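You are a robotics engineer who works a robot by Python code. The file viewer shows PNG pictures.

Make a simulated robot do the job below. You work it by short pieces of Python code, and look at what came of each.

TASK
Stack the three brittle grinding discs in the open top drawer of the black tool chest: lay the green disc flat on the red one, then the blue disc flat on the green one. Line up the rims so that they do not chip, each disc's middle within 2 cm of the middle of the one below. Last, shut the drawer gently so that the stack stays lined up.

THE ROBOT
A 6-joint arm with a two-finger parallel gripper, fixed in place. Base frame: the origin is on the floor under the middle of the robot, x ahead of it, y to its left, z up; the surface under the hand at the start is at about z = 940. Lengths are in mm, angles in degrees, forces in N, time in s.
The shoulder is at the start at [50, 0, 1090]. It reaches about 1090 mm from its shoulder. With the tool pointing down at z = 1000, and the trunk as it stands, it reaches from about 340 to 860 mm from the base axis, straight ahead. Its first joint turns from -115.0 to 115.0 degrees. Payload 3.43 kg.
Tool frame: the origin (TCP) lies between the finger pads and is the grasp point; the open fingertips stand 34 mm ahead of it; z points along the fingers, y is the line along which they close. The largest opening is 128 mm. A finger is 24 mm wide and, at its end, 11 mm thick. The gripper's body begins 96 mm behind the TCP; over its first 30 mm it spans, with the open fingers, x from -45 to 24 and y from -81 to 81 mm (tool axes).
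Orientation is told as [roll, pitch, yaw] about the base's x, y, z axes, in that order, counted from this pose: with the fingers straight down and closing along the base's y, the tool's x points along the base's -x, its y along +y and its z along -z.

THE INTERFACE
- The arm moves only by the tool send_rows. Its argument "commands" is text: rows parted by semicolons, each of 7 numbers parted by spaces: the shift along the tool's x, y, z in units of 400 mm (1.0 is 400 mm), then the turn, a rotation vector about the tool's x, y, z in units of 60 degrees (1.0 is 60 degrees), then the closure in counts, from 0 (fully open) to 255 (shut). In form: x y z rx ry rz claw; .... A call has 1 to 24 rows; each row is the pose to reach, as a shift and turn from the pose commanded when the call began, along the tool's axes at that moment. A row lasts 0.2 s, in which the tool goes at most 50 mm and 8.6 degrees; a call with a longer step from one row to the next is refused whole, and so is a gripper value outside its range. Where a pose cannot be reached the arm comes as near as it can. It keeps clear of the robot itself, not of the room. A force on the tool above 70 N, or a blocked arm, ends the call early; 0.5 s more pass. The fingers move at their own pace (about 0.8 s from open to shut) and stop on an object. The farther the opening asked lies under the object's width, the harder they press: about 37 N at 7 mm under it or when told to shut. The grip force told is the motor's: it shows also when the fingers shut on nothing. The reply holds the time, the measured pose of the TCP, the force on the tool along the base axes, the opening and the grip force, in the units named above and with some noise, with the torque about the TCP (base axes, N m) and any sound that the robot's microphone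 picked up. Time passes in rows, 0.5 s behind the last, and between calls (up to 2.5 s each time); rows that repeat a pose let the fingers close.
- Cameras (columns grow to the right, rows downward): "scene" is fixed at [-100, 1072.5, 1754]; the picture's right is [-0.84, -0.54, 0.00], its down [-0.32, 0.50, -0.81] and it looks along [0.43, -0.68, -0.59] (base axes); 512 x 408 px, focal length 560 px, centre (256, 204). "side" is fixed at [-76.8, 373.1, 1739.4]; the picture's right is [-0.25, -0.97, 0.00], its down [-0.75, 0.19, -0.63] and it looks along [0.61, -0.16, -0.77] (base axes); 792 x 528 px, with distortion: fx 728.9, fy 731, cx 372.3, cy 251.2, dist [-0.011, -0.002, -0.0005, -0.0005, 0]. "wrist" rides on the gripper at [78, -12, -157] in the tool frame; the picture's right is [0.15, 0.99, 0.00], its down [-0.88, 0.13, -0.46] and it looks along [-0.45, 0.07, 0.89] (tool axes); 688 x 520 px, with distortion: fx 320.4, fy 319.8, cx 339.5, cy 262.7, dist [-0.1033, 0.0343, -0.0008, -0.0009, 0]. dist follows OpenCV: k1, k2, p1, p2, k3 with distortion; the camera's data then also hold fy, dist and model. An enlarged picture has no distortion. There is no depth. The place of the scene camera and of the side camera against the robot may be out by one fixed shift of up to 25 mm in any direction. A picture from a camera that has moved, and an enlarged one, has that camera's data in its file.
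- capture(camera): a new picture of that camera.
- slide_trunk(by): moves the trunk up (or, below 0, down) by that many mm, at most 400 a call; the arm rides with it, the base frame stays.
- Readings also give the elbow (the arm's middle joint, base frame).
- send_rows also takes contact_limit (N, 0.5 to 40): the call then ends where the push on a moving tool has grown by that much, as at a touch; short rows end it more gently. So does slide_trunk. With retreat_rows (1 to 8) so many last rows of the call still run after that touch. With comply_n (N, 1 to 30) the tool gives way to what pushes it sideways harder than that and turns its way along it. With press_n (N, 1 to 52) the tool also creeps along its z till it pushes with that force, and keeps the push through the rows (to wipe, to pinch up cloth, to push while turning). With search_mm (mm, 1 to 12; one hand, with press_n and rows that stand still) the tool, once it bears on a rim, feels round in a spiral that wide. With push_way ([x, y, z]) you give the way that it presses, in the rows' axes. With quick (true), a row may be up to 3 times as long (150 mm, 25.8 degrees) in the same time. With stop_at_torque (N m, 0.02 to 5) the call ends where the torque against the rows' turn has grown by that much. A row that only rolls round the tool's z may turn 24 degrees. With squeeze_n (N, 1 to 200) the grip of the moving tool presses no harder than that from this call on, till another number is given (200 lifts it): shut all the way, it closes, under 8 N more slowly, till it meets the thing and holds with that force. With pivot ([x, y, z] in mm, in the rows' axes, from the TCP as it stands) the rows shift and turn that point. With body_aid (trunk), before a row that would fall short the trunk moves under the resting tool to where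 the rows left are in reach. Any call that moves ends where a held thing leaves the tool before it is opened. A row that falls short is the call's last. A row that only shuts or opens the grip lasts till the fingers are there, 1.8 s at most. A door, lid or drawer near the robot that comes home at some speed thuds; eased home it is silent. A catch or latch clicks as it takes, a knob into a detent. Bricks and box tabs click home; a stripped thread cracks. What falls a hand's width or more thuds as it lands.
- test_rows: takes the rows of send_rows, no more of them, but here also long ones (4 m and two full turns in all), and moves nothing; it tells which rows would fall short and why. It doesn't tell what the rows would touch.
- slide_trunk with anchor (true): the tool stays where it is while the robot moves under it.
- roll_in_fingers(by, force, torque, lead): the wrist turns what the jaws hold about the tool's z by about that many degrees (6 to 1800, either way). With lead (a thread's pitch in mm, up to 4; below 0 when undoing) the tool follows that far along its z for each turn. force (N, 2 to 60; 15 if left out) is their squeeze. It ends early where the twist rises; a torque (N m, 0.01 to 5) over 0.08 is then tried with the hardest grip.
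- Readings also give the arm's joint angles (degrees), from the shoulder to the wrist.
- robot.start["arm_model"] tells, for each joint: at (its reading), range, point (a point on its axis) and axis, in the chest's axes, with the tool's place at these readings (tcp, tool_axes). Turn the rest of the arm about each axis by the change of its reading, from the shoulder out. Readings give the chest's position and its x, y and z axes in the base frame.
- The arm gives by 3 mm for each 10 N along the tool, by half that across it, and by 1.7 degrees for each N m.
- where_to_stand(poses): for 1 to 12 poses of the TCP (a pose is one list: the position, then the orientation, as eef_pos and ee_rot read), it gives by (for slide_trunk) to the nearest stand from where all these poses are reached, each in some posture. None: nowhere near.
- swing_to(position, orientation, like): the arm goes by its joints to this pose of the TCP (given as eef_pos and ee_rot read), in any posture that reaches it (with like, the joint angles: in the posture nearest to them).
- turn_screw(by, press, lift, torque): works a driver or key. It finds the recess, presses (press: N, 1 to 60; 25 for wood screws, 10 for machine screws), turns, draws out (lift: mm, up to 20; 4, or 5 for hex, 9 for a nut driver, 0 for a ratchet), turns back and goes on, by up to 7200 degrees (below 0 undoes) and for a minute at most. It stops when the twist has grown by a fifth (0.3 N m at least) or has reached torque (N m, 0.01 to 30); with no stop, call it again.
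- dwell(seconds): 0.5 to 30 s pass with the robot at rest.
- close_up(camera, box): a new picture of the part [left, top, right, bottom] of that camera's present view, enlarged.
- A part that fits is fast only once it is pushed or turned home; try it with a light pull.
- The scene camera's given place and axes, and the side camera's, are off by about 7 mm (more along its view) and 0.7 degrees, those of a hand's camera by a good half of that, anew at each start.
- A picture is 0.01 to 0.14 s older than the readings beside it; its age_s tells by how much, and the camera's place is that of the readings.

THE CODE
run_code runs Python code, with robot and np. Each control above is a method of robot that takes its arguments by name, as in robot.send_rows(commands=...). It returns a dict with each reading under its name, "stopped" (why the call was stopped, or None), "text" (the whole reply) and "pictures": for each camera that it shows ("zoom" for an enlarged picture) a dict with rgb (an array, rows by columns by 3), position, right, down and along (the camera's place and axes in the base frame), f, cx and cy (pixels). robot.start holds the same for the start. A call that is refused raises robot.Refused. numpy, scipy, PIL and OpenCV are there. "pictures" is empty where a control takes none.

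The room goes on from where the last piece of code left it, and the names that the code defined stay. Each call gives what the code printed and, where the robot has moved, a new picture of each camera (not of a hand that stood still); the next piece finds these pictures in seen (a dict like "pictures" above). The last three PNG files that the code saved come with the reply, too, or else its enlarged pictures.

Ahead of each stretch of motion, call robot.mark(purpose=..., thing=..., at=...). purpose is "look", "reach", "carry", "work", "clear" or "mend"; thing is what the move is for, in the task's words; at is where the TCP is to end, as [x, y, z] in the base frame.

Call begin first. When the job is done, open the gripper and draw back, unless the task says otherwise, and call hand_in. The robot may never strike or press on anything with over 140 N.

Request:
begin()

```text
The code runs in /workdir/runs/start0.
time: 0.0
eef_pos: [545.8, 153.4, 1277.9]
ee_rot: [0.1, 0.0, 0.0]
contact_force: [0.6, 0.2, 0.2]
wrist_torque: [0.0, 0.01, 0.01]
opening: 127.7
gripper_force: 0.1
joint angles: [-17.0, 8.0, 0.0, 83.7, 0.0, 88.3, 17.0]
elbow: [141.2, 28.0, 1501.5]
trunk travel left (down, up): [-605.0, 185.0]
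chest position: [49.3, -0.9, 1090.1]
chest axes: [[1.0, 0.0004, 0.0], [-0.0004, 1.0, 0.0], [0.0, 0.0, 1.0]]
at 0 s; pictures: scene, wrist, side
```

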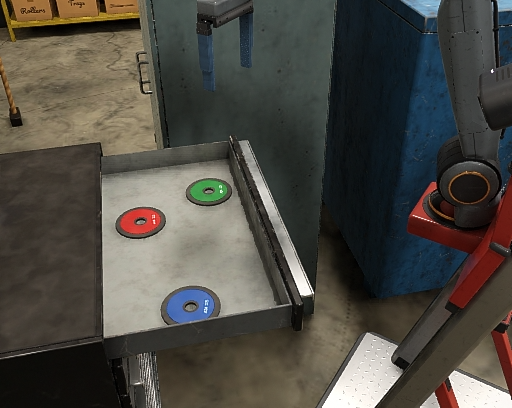

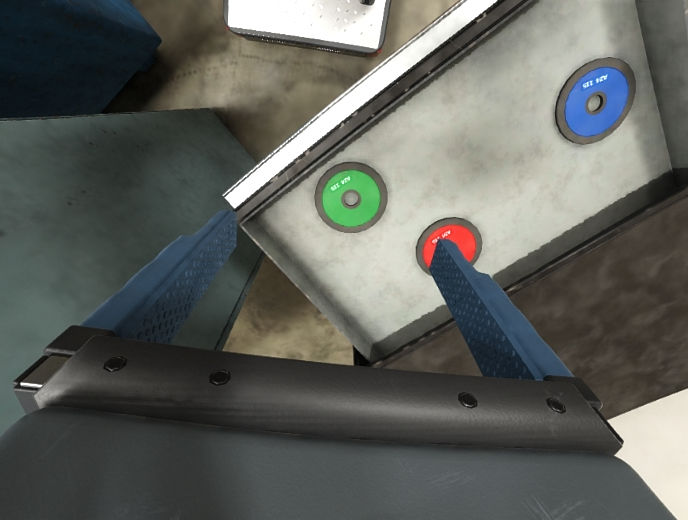

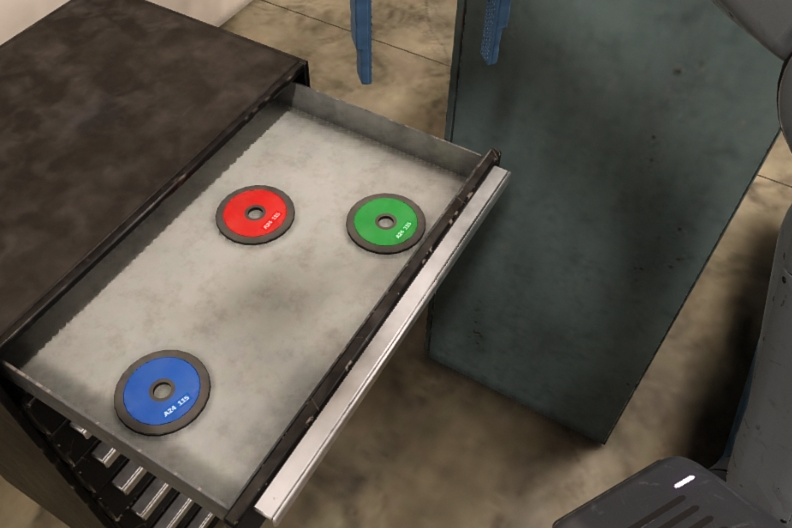

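```python
s=robot.start
print(s.keys())
for k,v in s.items():
    if k!='pictures': print(k,v)
for c,p in s['pictures'].items():
    print(c,{k:(v if k!='rgb' else v.shape) for k,v in p.items()})
z1=robot.close_up(camera='side',box=[200,150,440,290])
z2=robot.close_up(camera='side',box=[90,330,240,450])
z3=robot.close_up(camera='scene',box=[90,130,330,350])
print(z1['text'])
print({k:(v if k!='rgb' else v.shape) for k,v in z1['pictures']['zoom'].items()})
```

```text
dict_keys(['stopped', 'text', 'time', 'eef_pos', 'ee_rot', 'contact_force', 'wrist_torque', 'opening', 'gripper_force', 'joint angles', 'elbow', 'trunk travel left (down, up)', 'chest position', 'chest axes', 'pictures', 'arm_model'])
stopped None
text time: 0.0
eef_pos: [545.8, 153.4, 1277.9]
ee_rot: [0.1, 0.0, 0.0]
contact_force: [0.6, 0.2, 0.2]
wrist_torque: [0.0, 0.01, 0.01]
opening: 127.7
gripper_force: 0.1
joint angles: [-17.0, 8.0, 0.0, 83.7, 0.0, 88.3, 17.0]
elbow: [141.2, 28.0, 1501.5]
trunk travel left (down, up): [-605.0, 185.0]
chest position: [49.3, -0.9, 1090.1]
chest axes: [[1.0, 0.0004, 0.0], [-0.0004, 1.0, 0.0], [0.0, 0.0, 1.0]]
time 0.0
eef_pos [545.8, 153.4, 1277.9]
ee_rot [0.1, 0.0, 0.0]
contact_force [0.6, 0.2, 0.2]
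wrist_torque [0.0, 0.01, 0.01]
opening 127.7
gripper_force 0.1
joint angles [-17.0, 8.0, 0.0, 83.7, 0.0, 88.3, 17.0]
elbow [141.2, 28.0, 1501.5]
trunk travel left (down, up) [-605.0, 185.0]
chest position [49.3, -0.9, 1090.1]
chest axes [[1.0, 0.0004, 0.0], [-0.0004, 1.0, 0.0], [0.0, 0.0, 1.0]]
arm_model {'at': [-17.05, 8.02, 0.0, 83.66, 0.0, 88.32, 17.02], 'range': [[-112.0, 112.0], [-18.0, 155.0], [0.0, 0.0], [2.0, 147.0], [-164.0, 164.0], [-115.0, 115.0], [-172.0, 172.0]], 'point': [[0.0, 0.0, -99.9], [0.0, 0.0, 0.1], [16.8, 5.1, 124.9], [94.9, 29.0, 410.3], [224.5, 68.8, 447.4], [497.4, 152.4, 439.0], [497.4, 152.5, 369.0]], 'axis': [[0.0, 0.0, -1.0], [-0.2931, 0.9561, 0.0], [0.0, 0.0, 0.0], [-0.2931, 0.9561, 0.0], [0.9557, 0.293, -0.0293], [-0.2931, 0.9561, 0.0], [0.0001, 0.0, -1.0]], 'slides': [False, False, False, False, False, False, False], 'tcp': [497.4, 152.5, 188.0], 'tool_axes': [[-1.0, -0.0005, -0.0001], [-0.0005, 1.0, 0.0], [0.0001, 0.0, -1.0]]}
scene {'position': array([-100. , 1072.5, 1754. ]), 'right': array([-0.8442, -0.536 ,  0.    ]), 'down': array([-0.316 ,  0.4977, -0.8078]), 'along': array([ 0.433 , -0.6819, -0.5895]), 'f': 560.5, 'cx': 256.0, 'cy': 204.0, 'age_s': 0.122, 'rgb': (408, 512, 3)}
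wrist {'position': array([ 468.9,  139.6, 1435.8]), 'right': array([-1.473e-01,  9.891e-01,  2.000e-04]), 'down': array([0.8803, 0.131 , 0.4558]), 'along': array([ 0.4509,  0.0673, -0.89  ]), 'f': 320.4, 'cx': 339.5, 'cy': 262.7, 'fy': 319.8, 'dist': array([-0.1033,  0.0343, -0.0008, -0.0009,  0.    ]), 'model': 'radial', 'age_s': 0.137, 'rgb': (520, 688, 3)}
side {'position': array([ -76.8,  373.1, 1739.4]), 'right': array([-0.2482, -0.9687,  0.    ]), 'down': array([-0.7498,  0.1921, -0.6332]), 'along': array([ 0.6134, -0.1571, -0.774 ]), 'f': 728.9, 'cx': 372.3, 'cy': 251.2, 'fy': 731.0, 'dist': array([-0.011 , -0.002 , -0.0005, -0.0005,  0.    ]), 'model': 'radial', 'age_s': 0.111, 'rgb': (528, 792, 3)}
3.30 times; it has an f, cx and cy of its own
{'position': array([ -76.8,  373.1, 1739.4]), 'right': array([-0.2482, -0.9687,  0.    ]), 'down': array([-0.7498,  0.1921, -0.6332]), 'along': array([ 0.6134, -0.1571, -0.774 ]), 'f': 2404.7, 'cx': 568.4, 'cy': 364.3, 'age_s': 0.111, 'rgb': (524, 792, 3)}
at 0 s; pictures: 002_zoom.png, 003_zoom.png, 004_zoom.png
```

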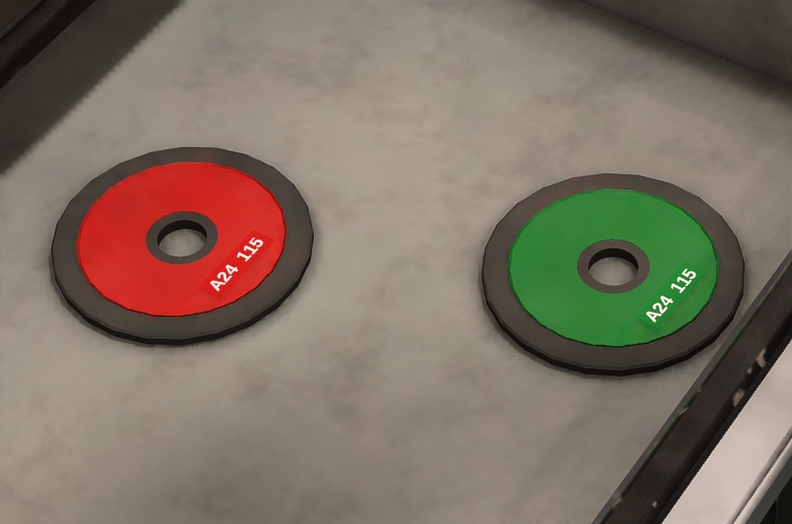

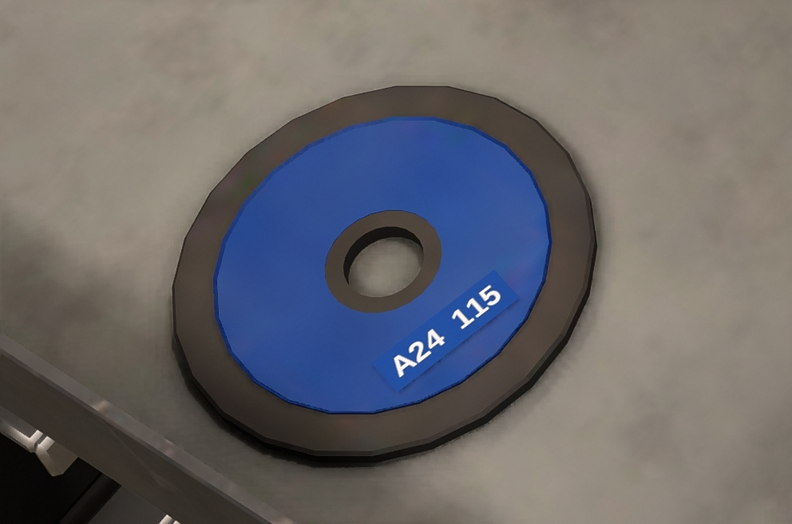

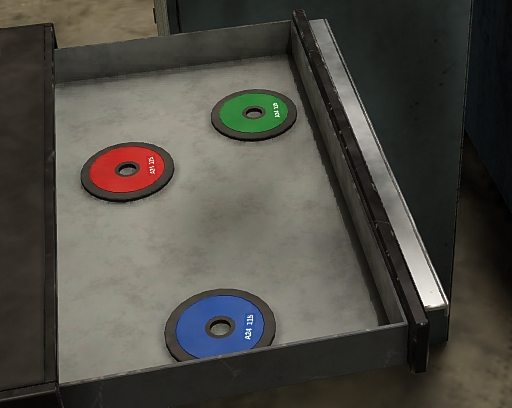

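```python
import cv2
from PIL import Image
from scipy.optimize import least_squares
from scipy.spatial.transform import Rotation as Rot
def K(p): return np.array([[p['f'],0,p['cx']],[0,p.get('fy',p['f']),p['cy']],[0,0,1.]])
def Rm(p):
    R=np.array([p['right'],p['down'],p['along']],float)
    u,_,vt=np.linalg.svd(R); return u@vt
def rays(p,uv):
    uv=np.array(uv,float).reshape(-1,1,2)
    d=p.get('dist',np.zeros(5))
    n=cv2.undistortPointsIter(uv,K(p),np.array(d,float),None,None,(3,100,1e-9)).reshape(-1,2)
    v=np.c_[n,np.ones(len(n))]@Rm(p)
    return v/np.linalg.norm(v,axis=1,keepdims=True)
def onz(p,uv,z):
    v=rays(p,uv); o=np.array(p['position'],float)
    return o+v*((z-o[2])/v[:,2])[:,None]
def proj(p,X):
    X=np.array(X,float).reshape(-1,3)
    Xc=(X-p['position'])@Rm(p).T
    uv,_=cv2.projectPoints(Xc,np.zeros(3),np.zeros(3),K(p),np.array(p.get('dist',np.zeros(5)),float))
    return uv.reshape(-1,2)
def tri(obs):
    A=np.zeros((3,3));b=np.zeros(3)
    for p,uv in obs:
        v=rays(p,[uv])[0];M=np.eye(3)-np.outer(v,v);A+=M;b+=M@p['position']
    X=np.linalg.solve(A,b)
    return X,[float(np.linalg.norm(np.cross(X-p['position'],rays(p,[uv])[0]))) for p,uv in obs]
P0=s['pictures']
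cen={'red':{'scene':(141,221),'wrist':(449,247),'side':(255.5,213)},
'green':{'scene':(208.5,191),'wrist':(351,198),'side':(386,221.5)},
'blue':{'scene':(191,306),'wrist':(596,102),'side':(162.5,390)}}
for c,o in cen.items():
    print(c,tri([(P0[k],o[k]) for k in o]))
    for a,b in [('scene','side'),('scene','wrist'),('side','wrist')]:
        print('  ',a,b,tri([(P0[k],o[k]) for k in (a,b)]))
zw={}
zw['green']=robot.close_up(camera='wrist',box=[291,153,411,243])['pictures']['zoom']
zw['red']=robot.close_up(camera='wrist',box=[389,202,509,292])['pictures']['zoom']
zw['blue']=robot.close_up(camera='wrist',box=[526,49,666,154])['pictures']['zoom']
```

```text
red (array([660.05443898, 356.40700092, 958.01615068]), [9.596689239235008, 6.33065145374687, 6.358970650472547])
   scene side (array([657.08866121, 360.75833053, 964.53113228]), [7.185502081636096, 7.185502081635976])
   scene wrist (array([661.58304697, 353.61911324, 960.69518778]), [7.293719830833658, 7.293719830833469])
   side wrist (array([662.23440073, 358.582992  , 945.57793743]), [2.6571668048584174, 2.6571668048581363])
green (array([598.86920144, 178.91786872, 960.96676789]), [9.161193494195757, 2.5910316251640553, 8.478278552617784])
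   scene side (array([596.17020468, 182.47659858, 964.81748094]), [8.608798668321457, 8.608798668321352])
   scene wrist (array([600.60295355, 178.24739289, 966.93929285]), [4.7580947114212675, 4.75809471142117])
   side wrist (array([602.63427178, 178.11808907, 943.77298861]), [0.3086276768030974, 0.308627676803083])
blue (array([404.48338787, 505.35629966, 955.96049819]), [7.711640350195473, 5.455576805094393, 8.81912066086726])
   scene side (array([397.46064105, 510.43378557, 968.86510492]), [6.0438257800722015, 6.043825780072024])
   scene wrist (array([408.12671439, 499.38915506, 957.82471069]), [3.586311921888737, 3.5863119218887314])
   side wrist (array([404.41740502, 512.17374054, 941.80613491]), [2.910482756388111, 2.9104827563882485])
at 0 s; pictures: 005_zoom.png, 006_zoom.png, 007_zoom.png
```

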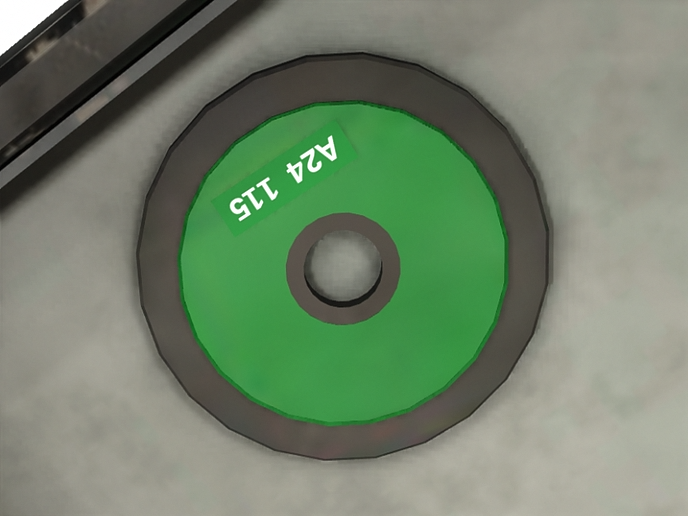

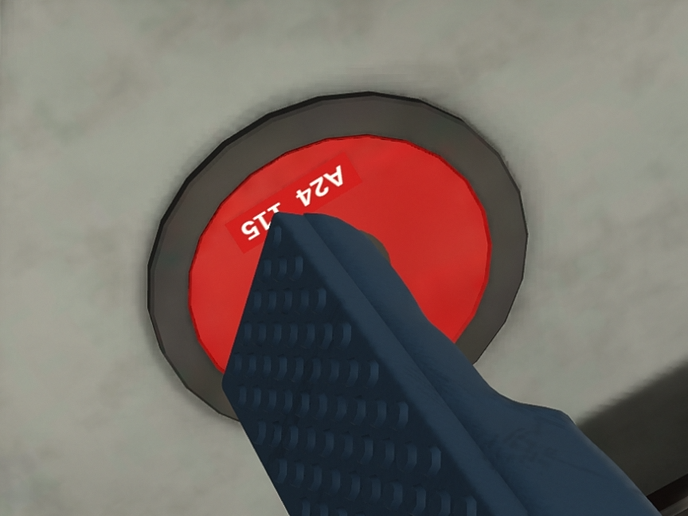

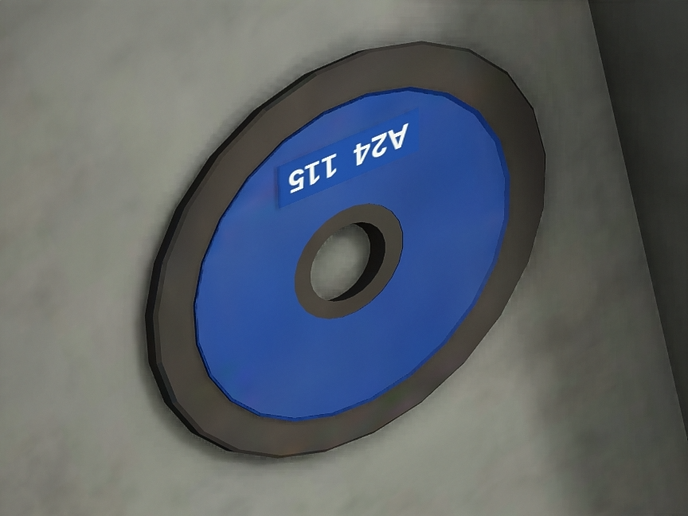

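```python
def mask(rgb,c):
    r,g,b=[rgb[...,i].astype(float) for i in range(3)]
    if c=='red': m=(r>1.9*g+5)&(r>1.9*b)&(r>70)
    if c=='green': m=(g>1.3*r)&(g>1.25*b)&(g>45)
    if c=='blue': m=(b>1.7*r)&(b>1.35*g)&(b>70)
    return m.astype(np.uint8)
def circfit(xy,loss='soft_l1'):
    c=xy.mean(0);r=np.linalg.norm(xy-c,axis=1).mean()
    best=None
    rng=np.random.default_rng(0)
    for _ in range(300):
        q=xy[rng.choice(len(xy),3,replace=False)]
        try: a=np.linalg.solve(np.c_[2*q,np.ones(3)],(q**2).sum(1))
        except: continue
        rr=np.sqrt(a[2]+a[0]**2+a[1]**2)
        if rr>200: continue
        n=(abs(np.linalg.norm(xy-a[:2],axis=1)-rr)<0.7).sum()
        if best is None or n>best[0]: best=(n,a[:2],rr)
    _,c,r=best
    for _ in range(3):
        i=abs(np.linalg.norm(xy-c,axis=1)-r)<1.2
        f=least_squares(lambda a:np.linalg.norm(xy[i]-a[:2],axis=1)-a[2],[*c,r])
        c,r=f.x[:2],f.x[2]
    return c,r,np.std(f.fun),i.mean()
def label_pts(p,c):
    m=mask(p['rgb'],c)
    m=cv2.morphologyEx(m,cv2.MORPH_OPEN,np.ones((3,3),np.uint8))
    cs,_=cv2.findContours(m,cv2.RETR_EXTERNAL,cv2.CHAIN_APPROX_NONE)
    return max(cs,key=cv2.contourArea).reshape(-1,2).astype(float)
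def label(p,c,z):
    return circfit(onz(p,label_pts(p,c),z)[:,:2])
zs={'red':z1['pictures']['zoom'],'green':z1['pictures']['zoom'],'blue':z2['pictures']['zoom']}
zc={c:z3['pictures']['zoom'] for c in cen}
for c in cen:
    for n,d in (('wrist',zw),('side',zs),('scene',zc)):
        print(c,n,label(d[c],c,946))
p=zw['green']
X=onz(p,[(136,255),(551,256),(345,52),(345,459)],946);print(X,np.linalg.norm(X[0]-X[1]),np.linalg.norm(X[2]-X[3]))
a=robot.close_up(camera='side',box=[420,120,540,200])['pictures']['zoom']
b=robot.close_up(camera='side',box=[190,440,322,528])['pictures']['zoom']
c_=robot.close_up(camera='scene',box=[250,270,340,342])['pictures']['zoom']
```

```text
red wrist (array([665.33076921, 358.455868  ]), np.float64(45.90178270169083), np.float64(0.1526433526587225), np.float64(0.5469767441860465))
red side (array([666.03345493, 360.88135883]), np.float64(46.53827569391681), np.float64(0.20631720676961762), np.float64(1.0))
red scene (array([687.05556543, 340.06377391]), np.float64(47.30875696020312), np.float64(0.5280335208579713), np.float64(0.9887005649717514))
green wrist (array([604.11088077, 178.13881669]), np.float64(46.00214444396396), np.float64(0.141947067721789), np.float64(1.0))
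green side (array([602.05941238, 179.0094762 ]), np.float64(46.28020914317833), np.float64(0.2466039776860857), np.float64(1.0))
green scene (array([626.1409746 , 152.54949351]), np.float64(47.306570020598436), np.float64(0.5669618760635398), np.float64(0.8580246913580247))
blue wrist (array([405.03150688, 506.7532137 ]), np.float64(45.6625126870221), np.float64(0.1576064907875822), np.float64(1.0))
blue side (array([405.03898048, 514.53692599]), np.float64(46.20463527749812), np.float64(0.16075350536619004), np.float64(1.0))
blue scene (array([420.60533875, 492.55460476]), np.float64(46.19454828548751), np.float64(0.46034784121986855), np.float64(0.7533632286995515))
[[608.4764287  120.84799649 946.        ]
 [591.83643537 234.54068479 946.        ]
 [546.43057306 169.16487188 946.        ]
 [659.70235201 188.01676597 946.        ]] 114.90394575572233 114.82982982186242
at 0 s; pictures: 008_zoom.png, 009_zoom.png, 010_zoom.png
```

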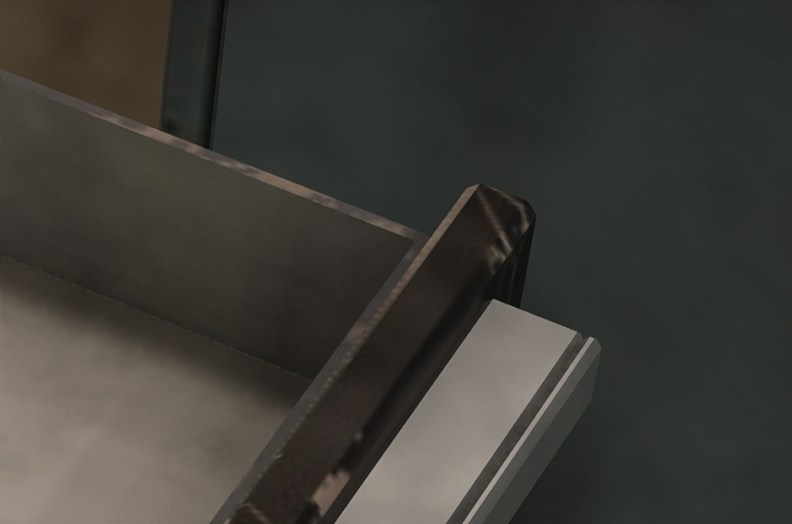

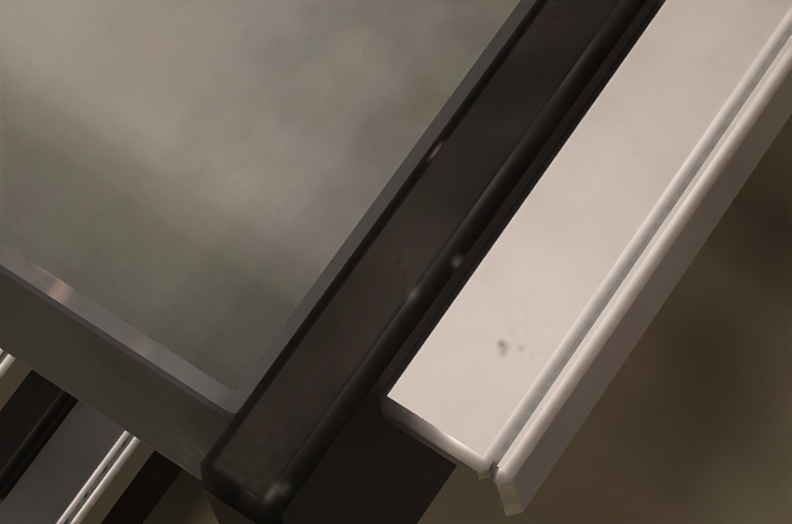

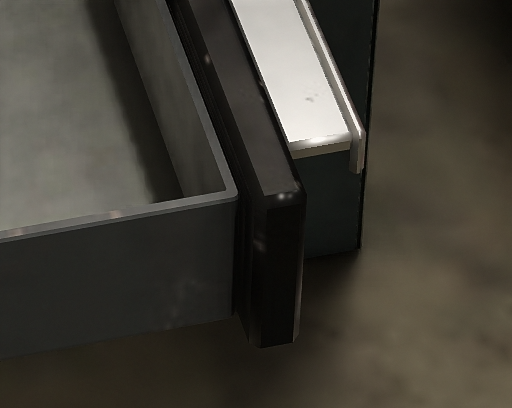

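```python
d_=robot.close_up(camera='wrist',box=[200,170,290,238])['pictures']['zoom']
e_=robot.close_up(camera='scene',box=[200,120,280,184])['pictures']['zoom']
f_=robot.close_up(camera='side',box=[240,40,372,128])['pictures']['zoom']
```

```text
at 0 s; pictures: 011_zoom.png, 012_zoom.png, 013_zoom.png
```

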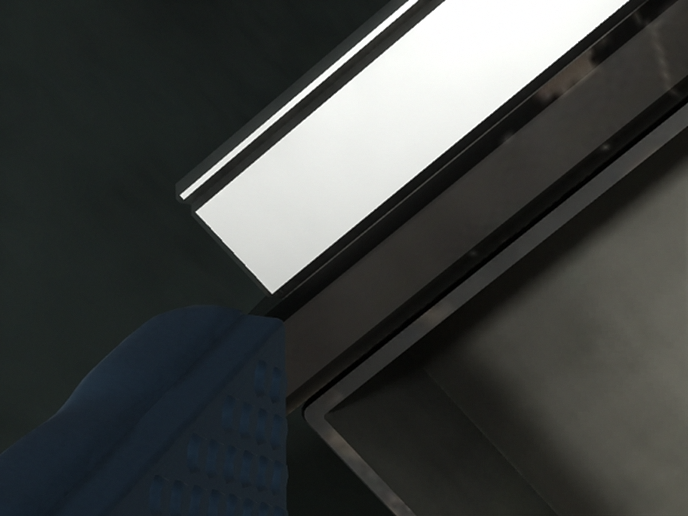

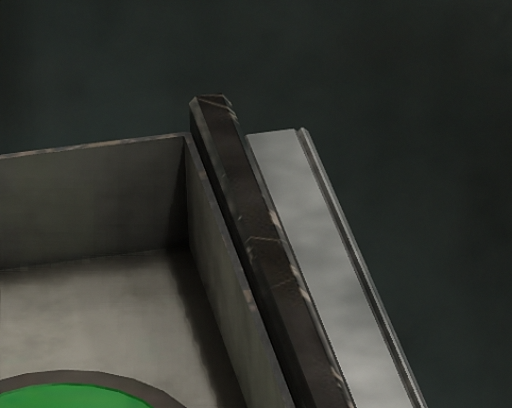

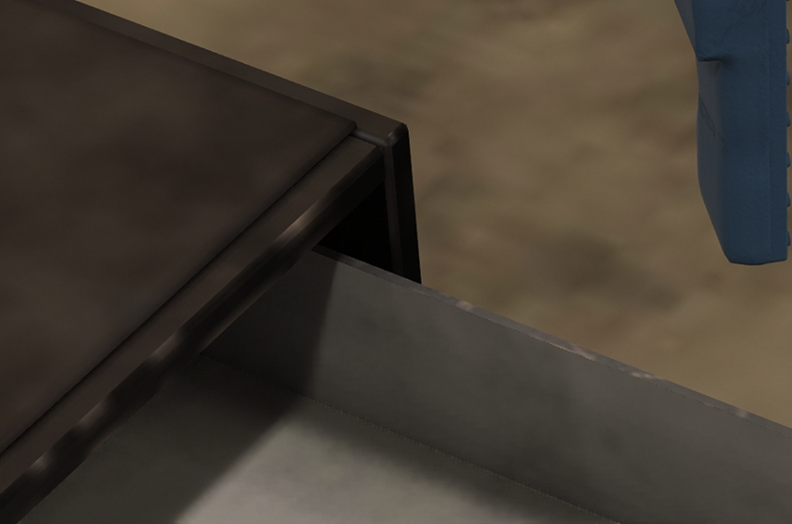

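```python
g_=robot.close_up(camera='scene',box=[65,125,145,189])['pictures']['zoom']
h_=robot.close_up(camera='scene',box=[65,310,175,398])['pictures']['zoom']
i_=robot.close_up(camera='side',box=[0,310,132,398])['pictures']['zoom']
```

```text
at 0 s; pictures: 014_zoom.png, 015_zoom.png, 016_zoom.png
```

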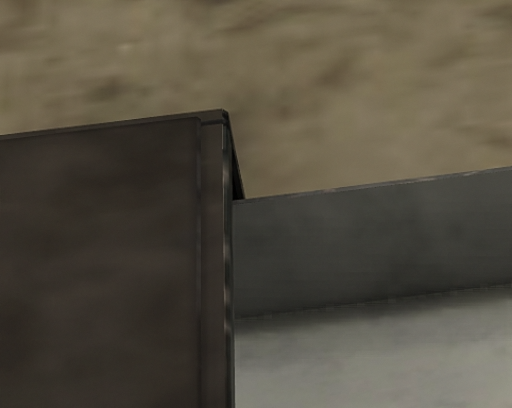

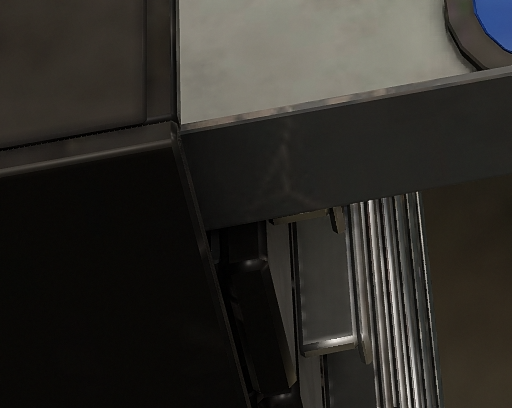

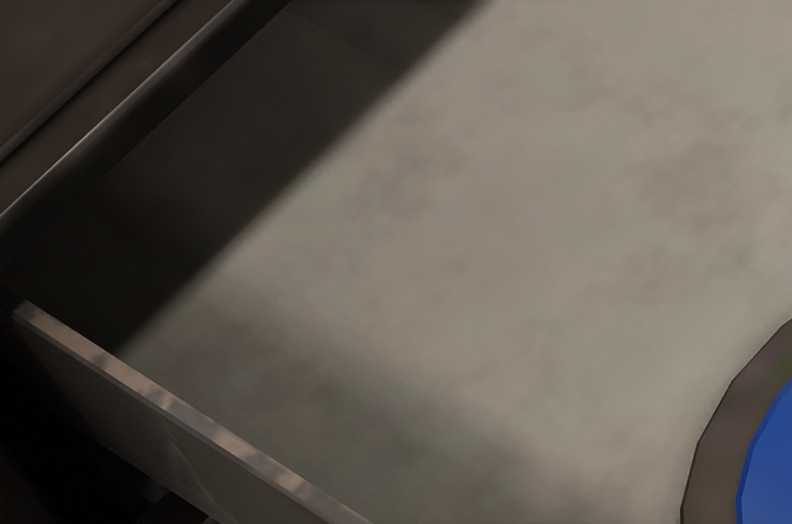

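```python
pts={
'H1':[('side',a,(590,338)),('scene',e_,(302,128)),('wrist',d_,(182,197))],
'H1b':[('side',a,(492,299)),('scene',e_,(247,135)),('wrist',d_,(273,293))],
'W1':[('side',a,(414,240)),('scene',e_,(186,137)),('wrist',d_,(325,415))],
'W2':[('side',b,(235,390)),('scene',c_,(226,190))],
'H2b':[('side',b,(388,397)),('scene',c_,(288,143))],
'H2':[('side',b,(502,470)),('scene',c_,(360,133))],
'H2low':[('side',b,(514,515)),('scene',c_,(359,174))],
'F1':[('side',a,(502,192)),('scene',e_,(211,96))],
'F2':[('side',b,(240,483)),('scene',c_,(281,194))],
'C1':[('side',f_,(402,125)),('scene',g_,(224,111))],
'M1':[('side',f_,(355,125)),('scene',g_,(199,118))],
}
for c in cen:
    pts[c]=[(n,d[c],proj(d[c],[*label(d[c],c,946)[0],946])[0]) for n,d in (('wrist',zw),('side',zs),('scene',zc))]
def adj(p,x):
    q=dict(p);R=Rot.from_rotvec(np.radians(x[3:])).as_matrix()
    q['position']=p['position']+x[:3]
    for k in('right','down','along'): q[k]=R@p[k]
    return q
names=list(pts)
X0=np.array([tri([(p,uv) for _,p,uv in pts[n]])[0] for n in names])
def res(x):
    cx={'side':x[:6],'scene':x[6:12],'wrist':x[12:18]};X=x[18:].reshape(-1,3);r=[]
    for n,Xi in zip(names,X):
        for cam,p,uv in pts[n]:
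            r+=list((proj(adj(p,cx[cam]),Xi)[0]-uv)/(1. if n in cen else 3.))
        if n in cen: r.append((Xi[2]-946)/0.7)
    r+=list(x[:3]/15)+list(x[3:6]/.5)+list(x[6:9]/15)+list(x[9:12]/.5)+list(x[12:15]/2.5)+list(x[15:18]/.25)
    d=dict(zip(names,X))
    for u,v in(('H1','H2'),('H1b','H2b'),('W1','W2'),('F1','F2')): r.append((d[u][2]-d[v][2])/.7)
    return np.array(r)
f=least_squares(res,np.r_[np.zeros(18),X0.ravel()])
np.set_printoptions(precision=2,suppress=True)
print(f.x[:18].reshape(3,6),np.std(f.fun))
CX={'side':f.x[:6],'scene':f.x[6:12],'wrist':f.x[12:18]}
D=dict(zip(names,f.x[18:].reshape(-1,3)))
u=sum(D[q+'2'+e]-D[q+'1'+e] for q,e in(('H',''),('H','b'),('W','')));u[2]=0;u/=np.linalg.norm(u)
n_in=np.array([u[1],-u[0],0]);O=(D['H1']+D['H2'])/2
print('u',u,'n',n_in,np.degrees(np.arctan2(n_in[1],n_in[0])),O)
for k,v in D.items(): print(k,v,'  u %.1f n %.1f'%((v-O)@u,(v-O)@n_in))
for cam,p,uv,z in(('scene',h_,(175,124),D['C1'][2]),('side',i_,(22,302),D['W1'][2]),('side',f_,(420,288),D['W1'][2])):
    v=onz(adj(p,CX[cam]),[uv],z)[0];print(v,'  u %.1f n %.1f'%((v-O)@u,(v-O)@n_in))
```

```text
[[  6.49  -6.12  -8.31  -0.15  -0.03   0.52]
 [ -4.62   0.37 -11.2    0.38   0.02  -0.01]
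 [ -0.05   0.16   0.98   0.1    0.03  -0.16]] 0.260932115837537
u [-0.71  0.7   0.  ] n [0.7  0.71 0.  ] 45.25287859690763 [404.97 197.61 997.63]
H1 [609.39  -4.76 997.65]   u -287.7 n 0.2
H1b [625.73  12.14 997.88]   u -287.4 n 23.7
W1 [650.86  21.09 994.27]   u -298.9 n 47.7
W2 [226.22 442.4  994.28]   u 299.3 n 48.0
H2b [217.47 416.89 997.89]   u 287.5 n 23.7
H2 [200.55 399.99 997.62]   u 287.7 n -0.2
H2low [199.43 400.02 978.93]   u 288.5 n -0.9
F1 [ 651.48    1.16 1003.77]   u -313.4 n 34.0
F2 [ 206.6   442.48 1003.74]   u 313.3 n 34.3
C1 [ 905.72  232.83 1017.28]   u -330.9 n 377.5
M1 [ 905.8   245.54 1019.72]   u -322.0 n 386.6
red [666.21 359.59 945.76]   u -71.5 n 298.9
green [604.2  178.84 946.17]   u -154.7 n 126.9
blue [405.58 509.19 946.04]   u 218.9 n 221.7
[ 440.51  691.32 1017.28]   u 322.3 n 375.7
[458.1  677.74 994.27]   u 300.3 n 378.4
[865.71 237.02 994.27]   u -299.5 n 352.3
at 0 s; pictures: none, as the robot has not moved
```

```python
R0=np.diag([-1.,1,-1])
def Rt(rpy): return Rot.from_euler('xyz',rpy,degrees=True).as_matrix()@R0
cur={'p':np.array(s['eef_pos']),'r':np.array(s['ee_rot'])}
def rows_for(poses):
    p0=cur['p'];Rc=Rt(cur['r']);out=[]
    for p,rpy,cl in poses:
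        d=Rc.T@(np.array(p)-p0)/400
        rv=np.degrees(Rot.from_matrix(Rc.T@Rt(rpy)).as_rotvec())/60
        out.append(' '.join('%.5f'%v for v in (*d,*rv))+' %d'%round(cl))
    return '; '.join(out)
def upd(r):
    cur['p']=np.array(r['eef_pos']);cur['r']=np.array(r['ee_rot']);cur['last']=r
    print({k:r.get(k) for k in('stopped','time','eef_pos','ee_rot','contact_force','wrist_torque','opening','gripper_force')})
    return r
def send(poses,**kw): return upd(robot.send_rows(commands=rows_for(poses),**kw))
def ease(t): return 0.5-0.5*np.cos(np.pi*t)
def bez(ctrl,N,yaw1,cl0,cl1=None):
    # Bezier path from the present pose, eased along its length
    from math import comb
    C=np.array([cur['p']]+[np.array(c,float) for c in ctrl]);m=len(C)-1
    t=np.linspace(0,1,400)
    B=sum(comb(m,i)*(t**i*(1-t)**(m-i))[:,None]*C[i] for i in range(m+1))
    L=np.r_[0,np.cumsum(np.linalg.norm(np.diff(B,axis=0),axis=1))];L/=L[-1]
    cl1=cl0 if cl1 is None else cl1;out=[]
    for k in range(1,N+1):
        e=ease(k/N)
        out.append((np.array([np.interp(e,L,B[:,j]) for j in range(3)]),cur['r']*(1-e)+np.array([0,0,yaw1])*e,cl0+(cl1-cl0)*e))
    return out
# facet phase of the labels (24-gon)
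for c in cen:
    p=adj(zw[c],CX['wrist']);xy=onz(p,label_pts(p,c),946)[:,:2];cc,r,_,_=circfit(xy)
    d=xy-cc;rr=np.linalg.norm(d,axis=1)-r;i=abs(rr)<1;th=np.arctan2(d[i,1],d[i,0])
    F=(rr[i]*np.exp(24j*th)).mean();print(c,cc,'vertex at',np.degrees(np.angle(F))/24,abs(F))
print(robot.where_to_stand(poses=[[604,179,975,0,0,45],[666,360,981,0,0,45],[405,509,975,0,0,90],[385,178,1010,0,0,45],[650,445,1010,0,0,45],[620,415,1120,0,0,45]]))
path=bez([[604,179,1190],[604,179,1055]],10,45,0)
print(robot.test_rows(commands=rows_for(path))['text'])
fl=robot.close_up(camera='side',box=[330,10,530,110])['pictures']['zoom']
fs=robot.close_up(camera='scene',box=[160,0,290,104])['pictures']['zoom']
```

```text
red [666.17 359.5 ] vertex at 6.631959752883229 0.07120343024172214
green [604.21 178.86] vertex at 3.986521878962549 0.0783827180905424
blue [405.54 509.18] vertex at -6.6344300050989204 0.07909146755994463
{'stopped': None, 'text': 'by: 0.0', 'by': 0.0, 'pictures': {}}
every row is in reach
at 0 s; pictures: scene, wrist, side, 019_zoom.png, 020_zoom.png
```

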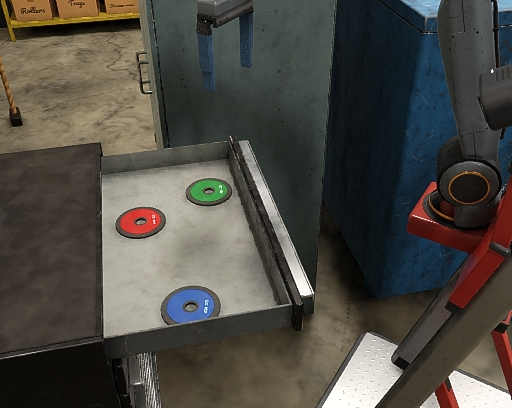

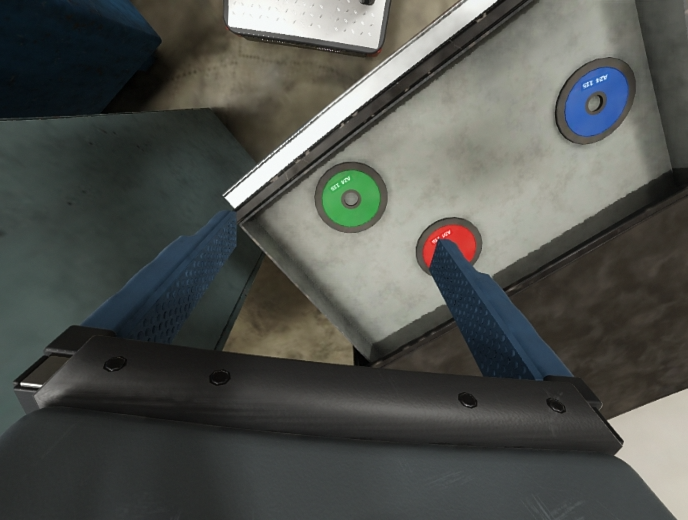

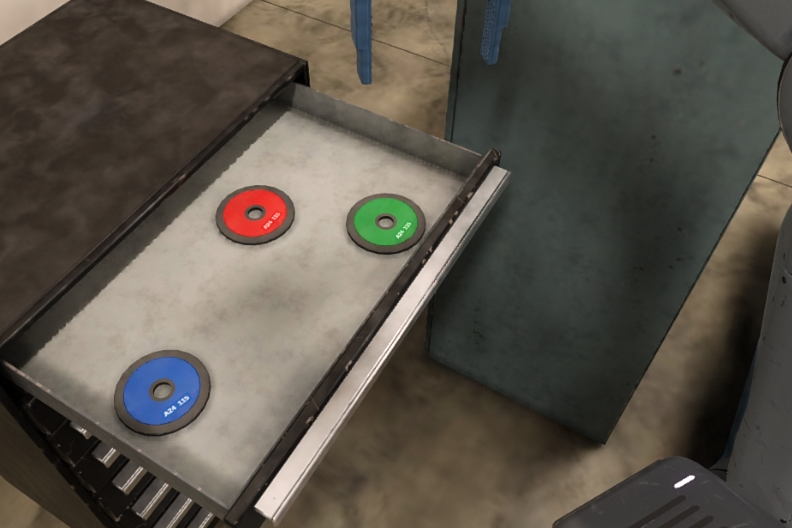

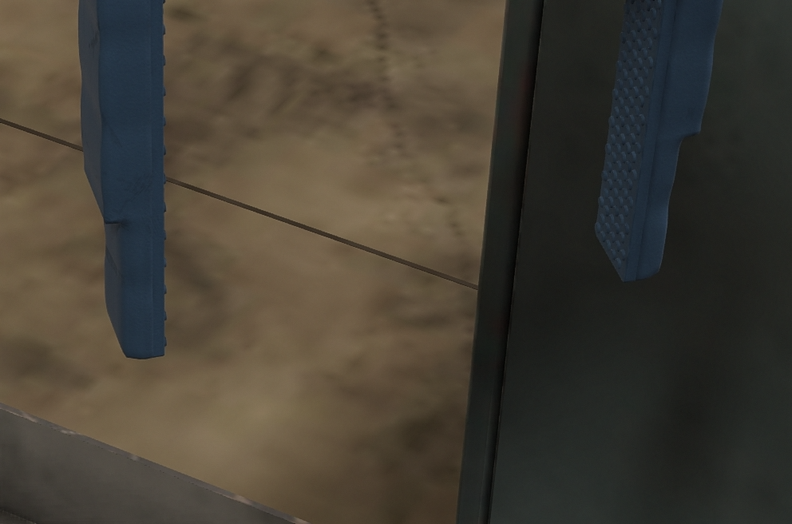

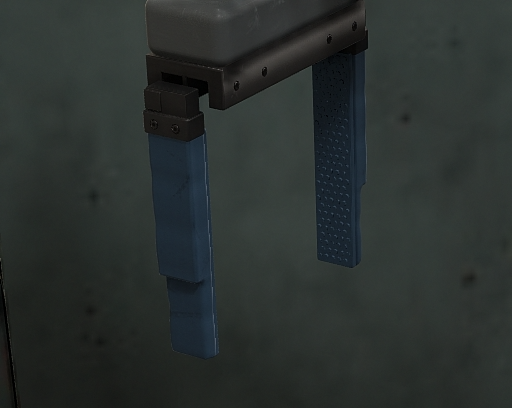

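```python
def tool2base(X,pose=None):
    p,r=(cur['p'],cur['r']) if pose is None else pose
    return p+np.array(X,float).reshape(-1,3)@Rt(r).T
tips=[[12,64,34],[-12,64,34],[12,-64,34],[-12,-64,34]]
print(proj(zw['red'],tool2base(tips))[:2],proj(d_,tool2base(tips))[2:])
pose0=(cur['p'].copy(),cur['r'].copy())
robot.mark(purpose='reach',thing='green disc',at=[604,179,975])
path=bez([[604,179,1180],[604,179,1010]],11,41.5,0)
r=send(path)
pose1=(cur['p'].copy(),cur['r'].copy())
print(r['text'])
```

```text
[[304.72 174.7 ]
 [247.05 355.2 ]] [[343.63 256.77]
 [340.46 518.81]]
{'stopped': None, 'time': 2.7, 'eef_pos': [604.5, 177.7, 1010.5], 'ee_rot': [0.0, 0.1, 41.7], 'contact_force': [-0.2, -0.2, -0.4], 'wrist_torque': [0.0, 0.03, -0.02], 'opening': 127.7, 'gripper_force': 0.1}
time: 2.7
eef_pos: [604.5, 177.7, 1010.5]
ee_rot: [0.0, 0.1, 41.7]
contact_force: [-0.2, -0.2, -0.4]
wrist_torque: [0.0, 0.03, -0.02]
opening: 127.7
gripper_force: 0.1
joint angles: [-17.8, 24.2, 0.0, 99.0, -0.1, 56.9, -23.8]
elbow: [248.2, 63.9, 1458.4]
joints allow a turn about the tool's z of: [190.0, -140.0]
trunk travel left (down, up): [-605.0, 185.0]
chest position: [49.3, -1.0, 1090.1]
chest axes: [[1.0, 0.0, 0.0], [0.0, 1.0, 0.0], [0.0, 0.0, 1.0]]
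at 3 s; pictures: scene, wrist, side
```

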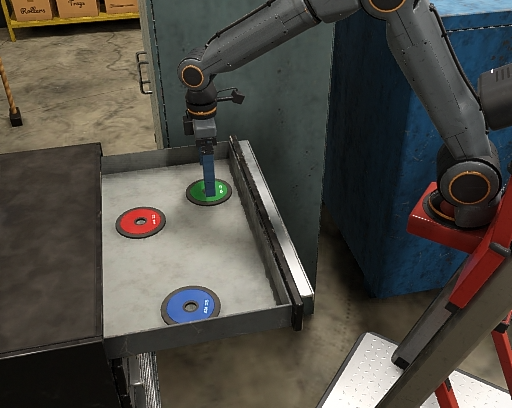

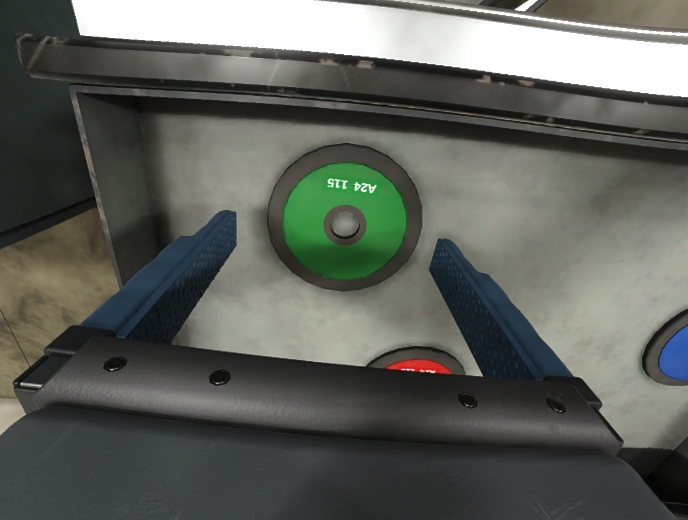

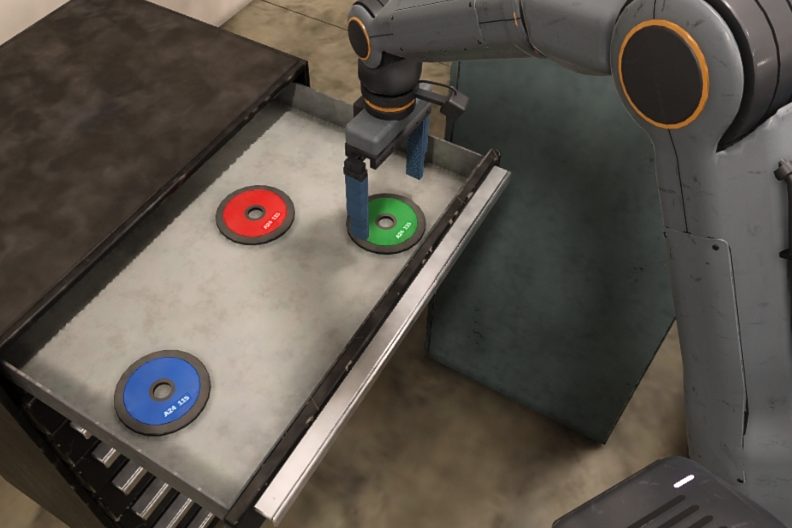

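```python
def label3(p,c,R=46.0):
    z=946.
    for _ in range(3):
        cc,r,sd,fr=label(p,c,z);h=p['position'][2]-z;z=p['position'][2]-h*R/r
    cc,r,sd,fr=label(p,c,z)
    return np.array([*cc,z]),sd,fr
w1=robot.close_up(camera='wrist',box=[210,120,470,316])['pictures']['zoom']
tl=robot.close_up(camera='wrist',box=[170,190,286,278])['pictures']['zoom']
tr=robot.close_up(camera='wrist',box=[400,215,516,303])['pictures']['zoom']
G,sd,fr=label3(w1,'green');print(G,sd,fr,'tool',Rt(cur['r']).T@(G-cur['p']))
print(proj(tr,tool2base(tips))[:2],proj(tl,tool2base(tips))[2:])
print(Rt(cur['r']).T@(w1['position']-cur['p']),Rt(pose0[1]).T@(zw['green']['position']-pose0[0]))
```

```text
[603.82 182.1  946.38] 0.17977485439885182 0.9888392857142857 tool [-2.53  3.74 64.11]
[[233.91 116.57]
 [175.66 301.65]] [[428.24 101.56]
 [426.83 303.45]]
[  78.69  -12.1  -157.36] [  76.9   -13.52 -157.92]
at 3 s; pictures: 024_zoom.png, 025_zoom.png, 026_zoom.png
```

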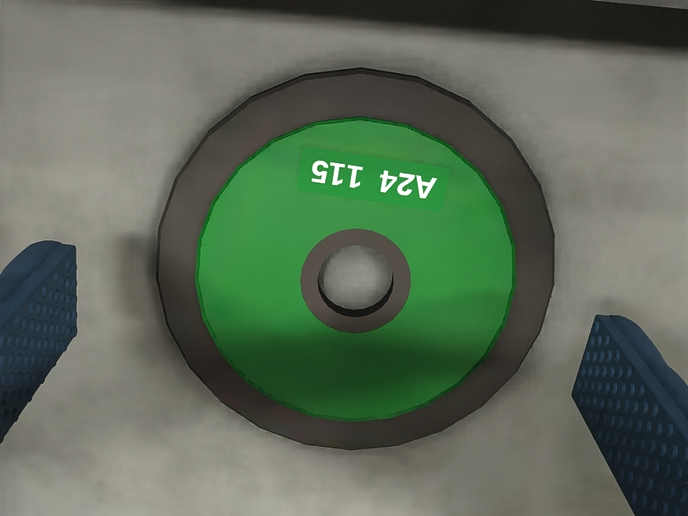

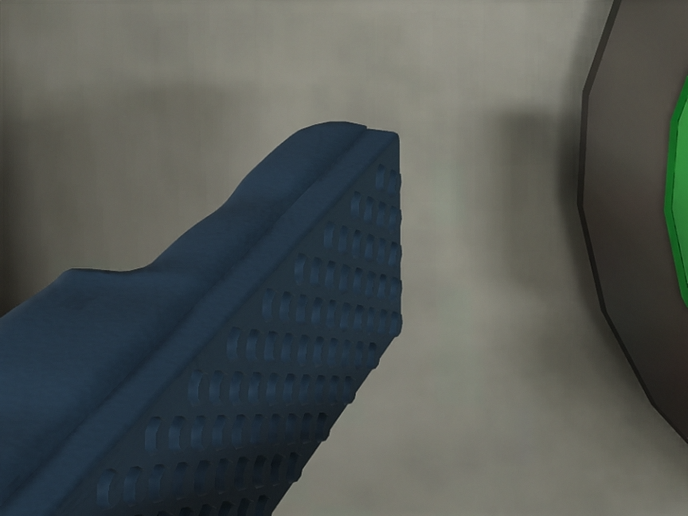

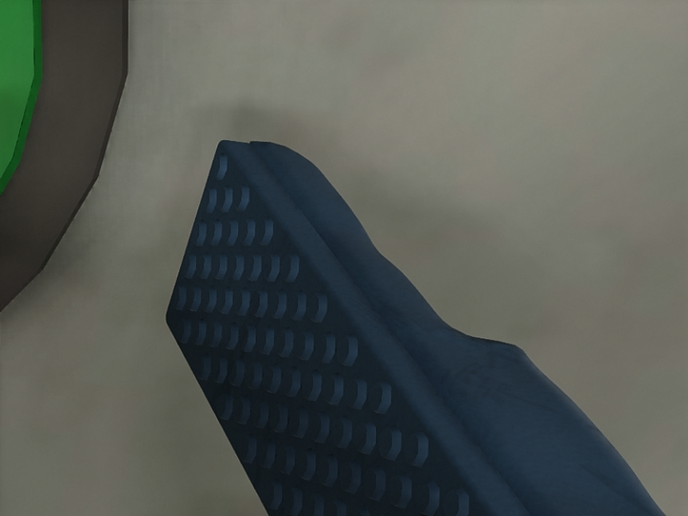

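```python
zt=cur['p'][2]-34
T=np.r_[onz(tr,[(220,140),(166,320)],zt),onz(tl,[(399,131),(400,333)],zt)]
Tt=(T-cur['p'])@Rt(cur['r']);print(Tt,Tt.mean(0))
print('disc - tip middle (base)',G-T.mean(0))
for _ in range(4):
    q=robot.capture(camera='wrist');print(q['pictures']['wrist']['position'],q.get('eef_pos'),q['pictures']['wrist']['right'])
print(w1['position'],tl['position'],seen['wrist']['position'])
print(Rm(w1)@Rt(cur['r']));print(Rm(P0['wrist'])@Rt(pose0[1]))
```

```text
[[  8.98  63.27  34.02]
 [-14.57  63.53  33.97]
 [  8.19 -67.14  34.01]
 [-16.17 -67.03  33.97]] [-3.39 -1.84 33.99]
disc - tip middle (base) [ -4.4    3.55 -30.12]
[ 554.   116.5 1168. ] None [-0.77  0.64  0.  ]
[ 554.   116.5 1168. ] None [-0.77  0.64  0.  ]
[ 554.   116.5 1168. ] None [-0.77  0.64  0.  ]
[ 554.   116.5 1168. ] None [-0.77  0.64  0.  ]
[ 554.   116.5 1168. ] [ 554.   116.5 1168. ] [ 554.   116.5 1168. ]
[[ 0.15  0.99  0.  ]
 [-0.88  0.13 -0.46]
 [-0.45  0.07  0.89]]
[[ 0.15  0.99  0.  ]
 [-0.88  0.13 -0.46]
 [-0.45  0.07  0.89]]
at 3 s; pictures: none, as the robot has not moved
```

```python
# fingertip middle in the wrist camera's own axes: a fixed reference from here on
TIPc=Rm(w1)@(T.mean(0)-w1['position'])
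def tipmid(p): return p['position']+Rm(p).T@TIPc
Gxy=cur['p'][:2]+(G-T.mean(0))[:2];print(Gxy)
def descend(xy,zs_,yaw,cl,nxy=4):
    out=[]
    for k,z in enumerate(zs_):
        e=ease(min(1,(k+1)/nxy))
        out.append(([*(cur['p'][:2]*(1-e)+np.array(xy)*e),z],cur['r']*(1-e)+np.array([0,0,yaw])*e,cl))
    return out
robot.mark(purpose='reach',thing='green disc',at=[float(Gxy[0]),float(Gxy[1]),974])
r=send(descend(Gxy,[1006,1001.5,997,992.5,988,984,981,978.5,977,976,975,974,973,972,971,970],41.6,0),contact_limit=2.5)
print(r['text'])
w2=robot.close_up(camera='wrist',box=[190,130,490,357])['pictures']['zoom']
G2,sd,fr=label3(w2,'green');print(G2,G2-tipmid(w2),Rt(cur['r']).T@(G2-tipmid(w2)),w2['position'])
_=robot.close_up(camera='side',box=[320,175,452,275])
```

```text
[600.1  181.25]
{'stopped': "stopped in row 14: the force on the tool changed by as much as was asked; the commanded pose now lies on the row's line, as far along as the tool got", 'time': 5.9, 'eef_pos': [599.3, 181.2, 973.7], 'ee_rot': [0.0, 0.1, 41.4], 'contact_force': [0.5, -0.3, 1.0], 'wrist_torque': [0.03, 0.02, 0.01], 'opening': 127.7, 'gripper_force': 0.0}
time: 5.9
eef_pos: [599.3, 181.2, 973.7]
ee_rot: [0.0, 0.1, 41.4]
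contact_force: [0.5, -0.3, 1.0]
wrist_torque: [0.03, 0.02, 0.01]
opening: 127.7
gripper_force: 0.0
joint angles: [-18.2, 26.3, 0.0, 101.3, -0.1, 52.5, -23.3]
elbow: [258.2, 68.5, 1448.6]
joints allow a turn about the tool's z of: [190.0, -150.0]
trunk travel left (down, up): [-605.0, 185.0]
chest position: [49.3, -1.0, 1090.1]
chest axes: [[1.0, 0.0, 0.0], [0.0, 1.0, 0.0], [0.0, 0.0, 1.0]]
stopped in row 14: the force on the tool changed by as much as was asked; the commanded pose now lies on the row's line, as far along as the tool got
[604.12 182.25 945.64] [-0.47 -0.14  6.07] [ 0.46  0.21 -6.07] [ 550.3  120.5 1131.1]
at 6 s; pictures: scene, wrist, side, 032_zoom.png, 033_zoom.png
```

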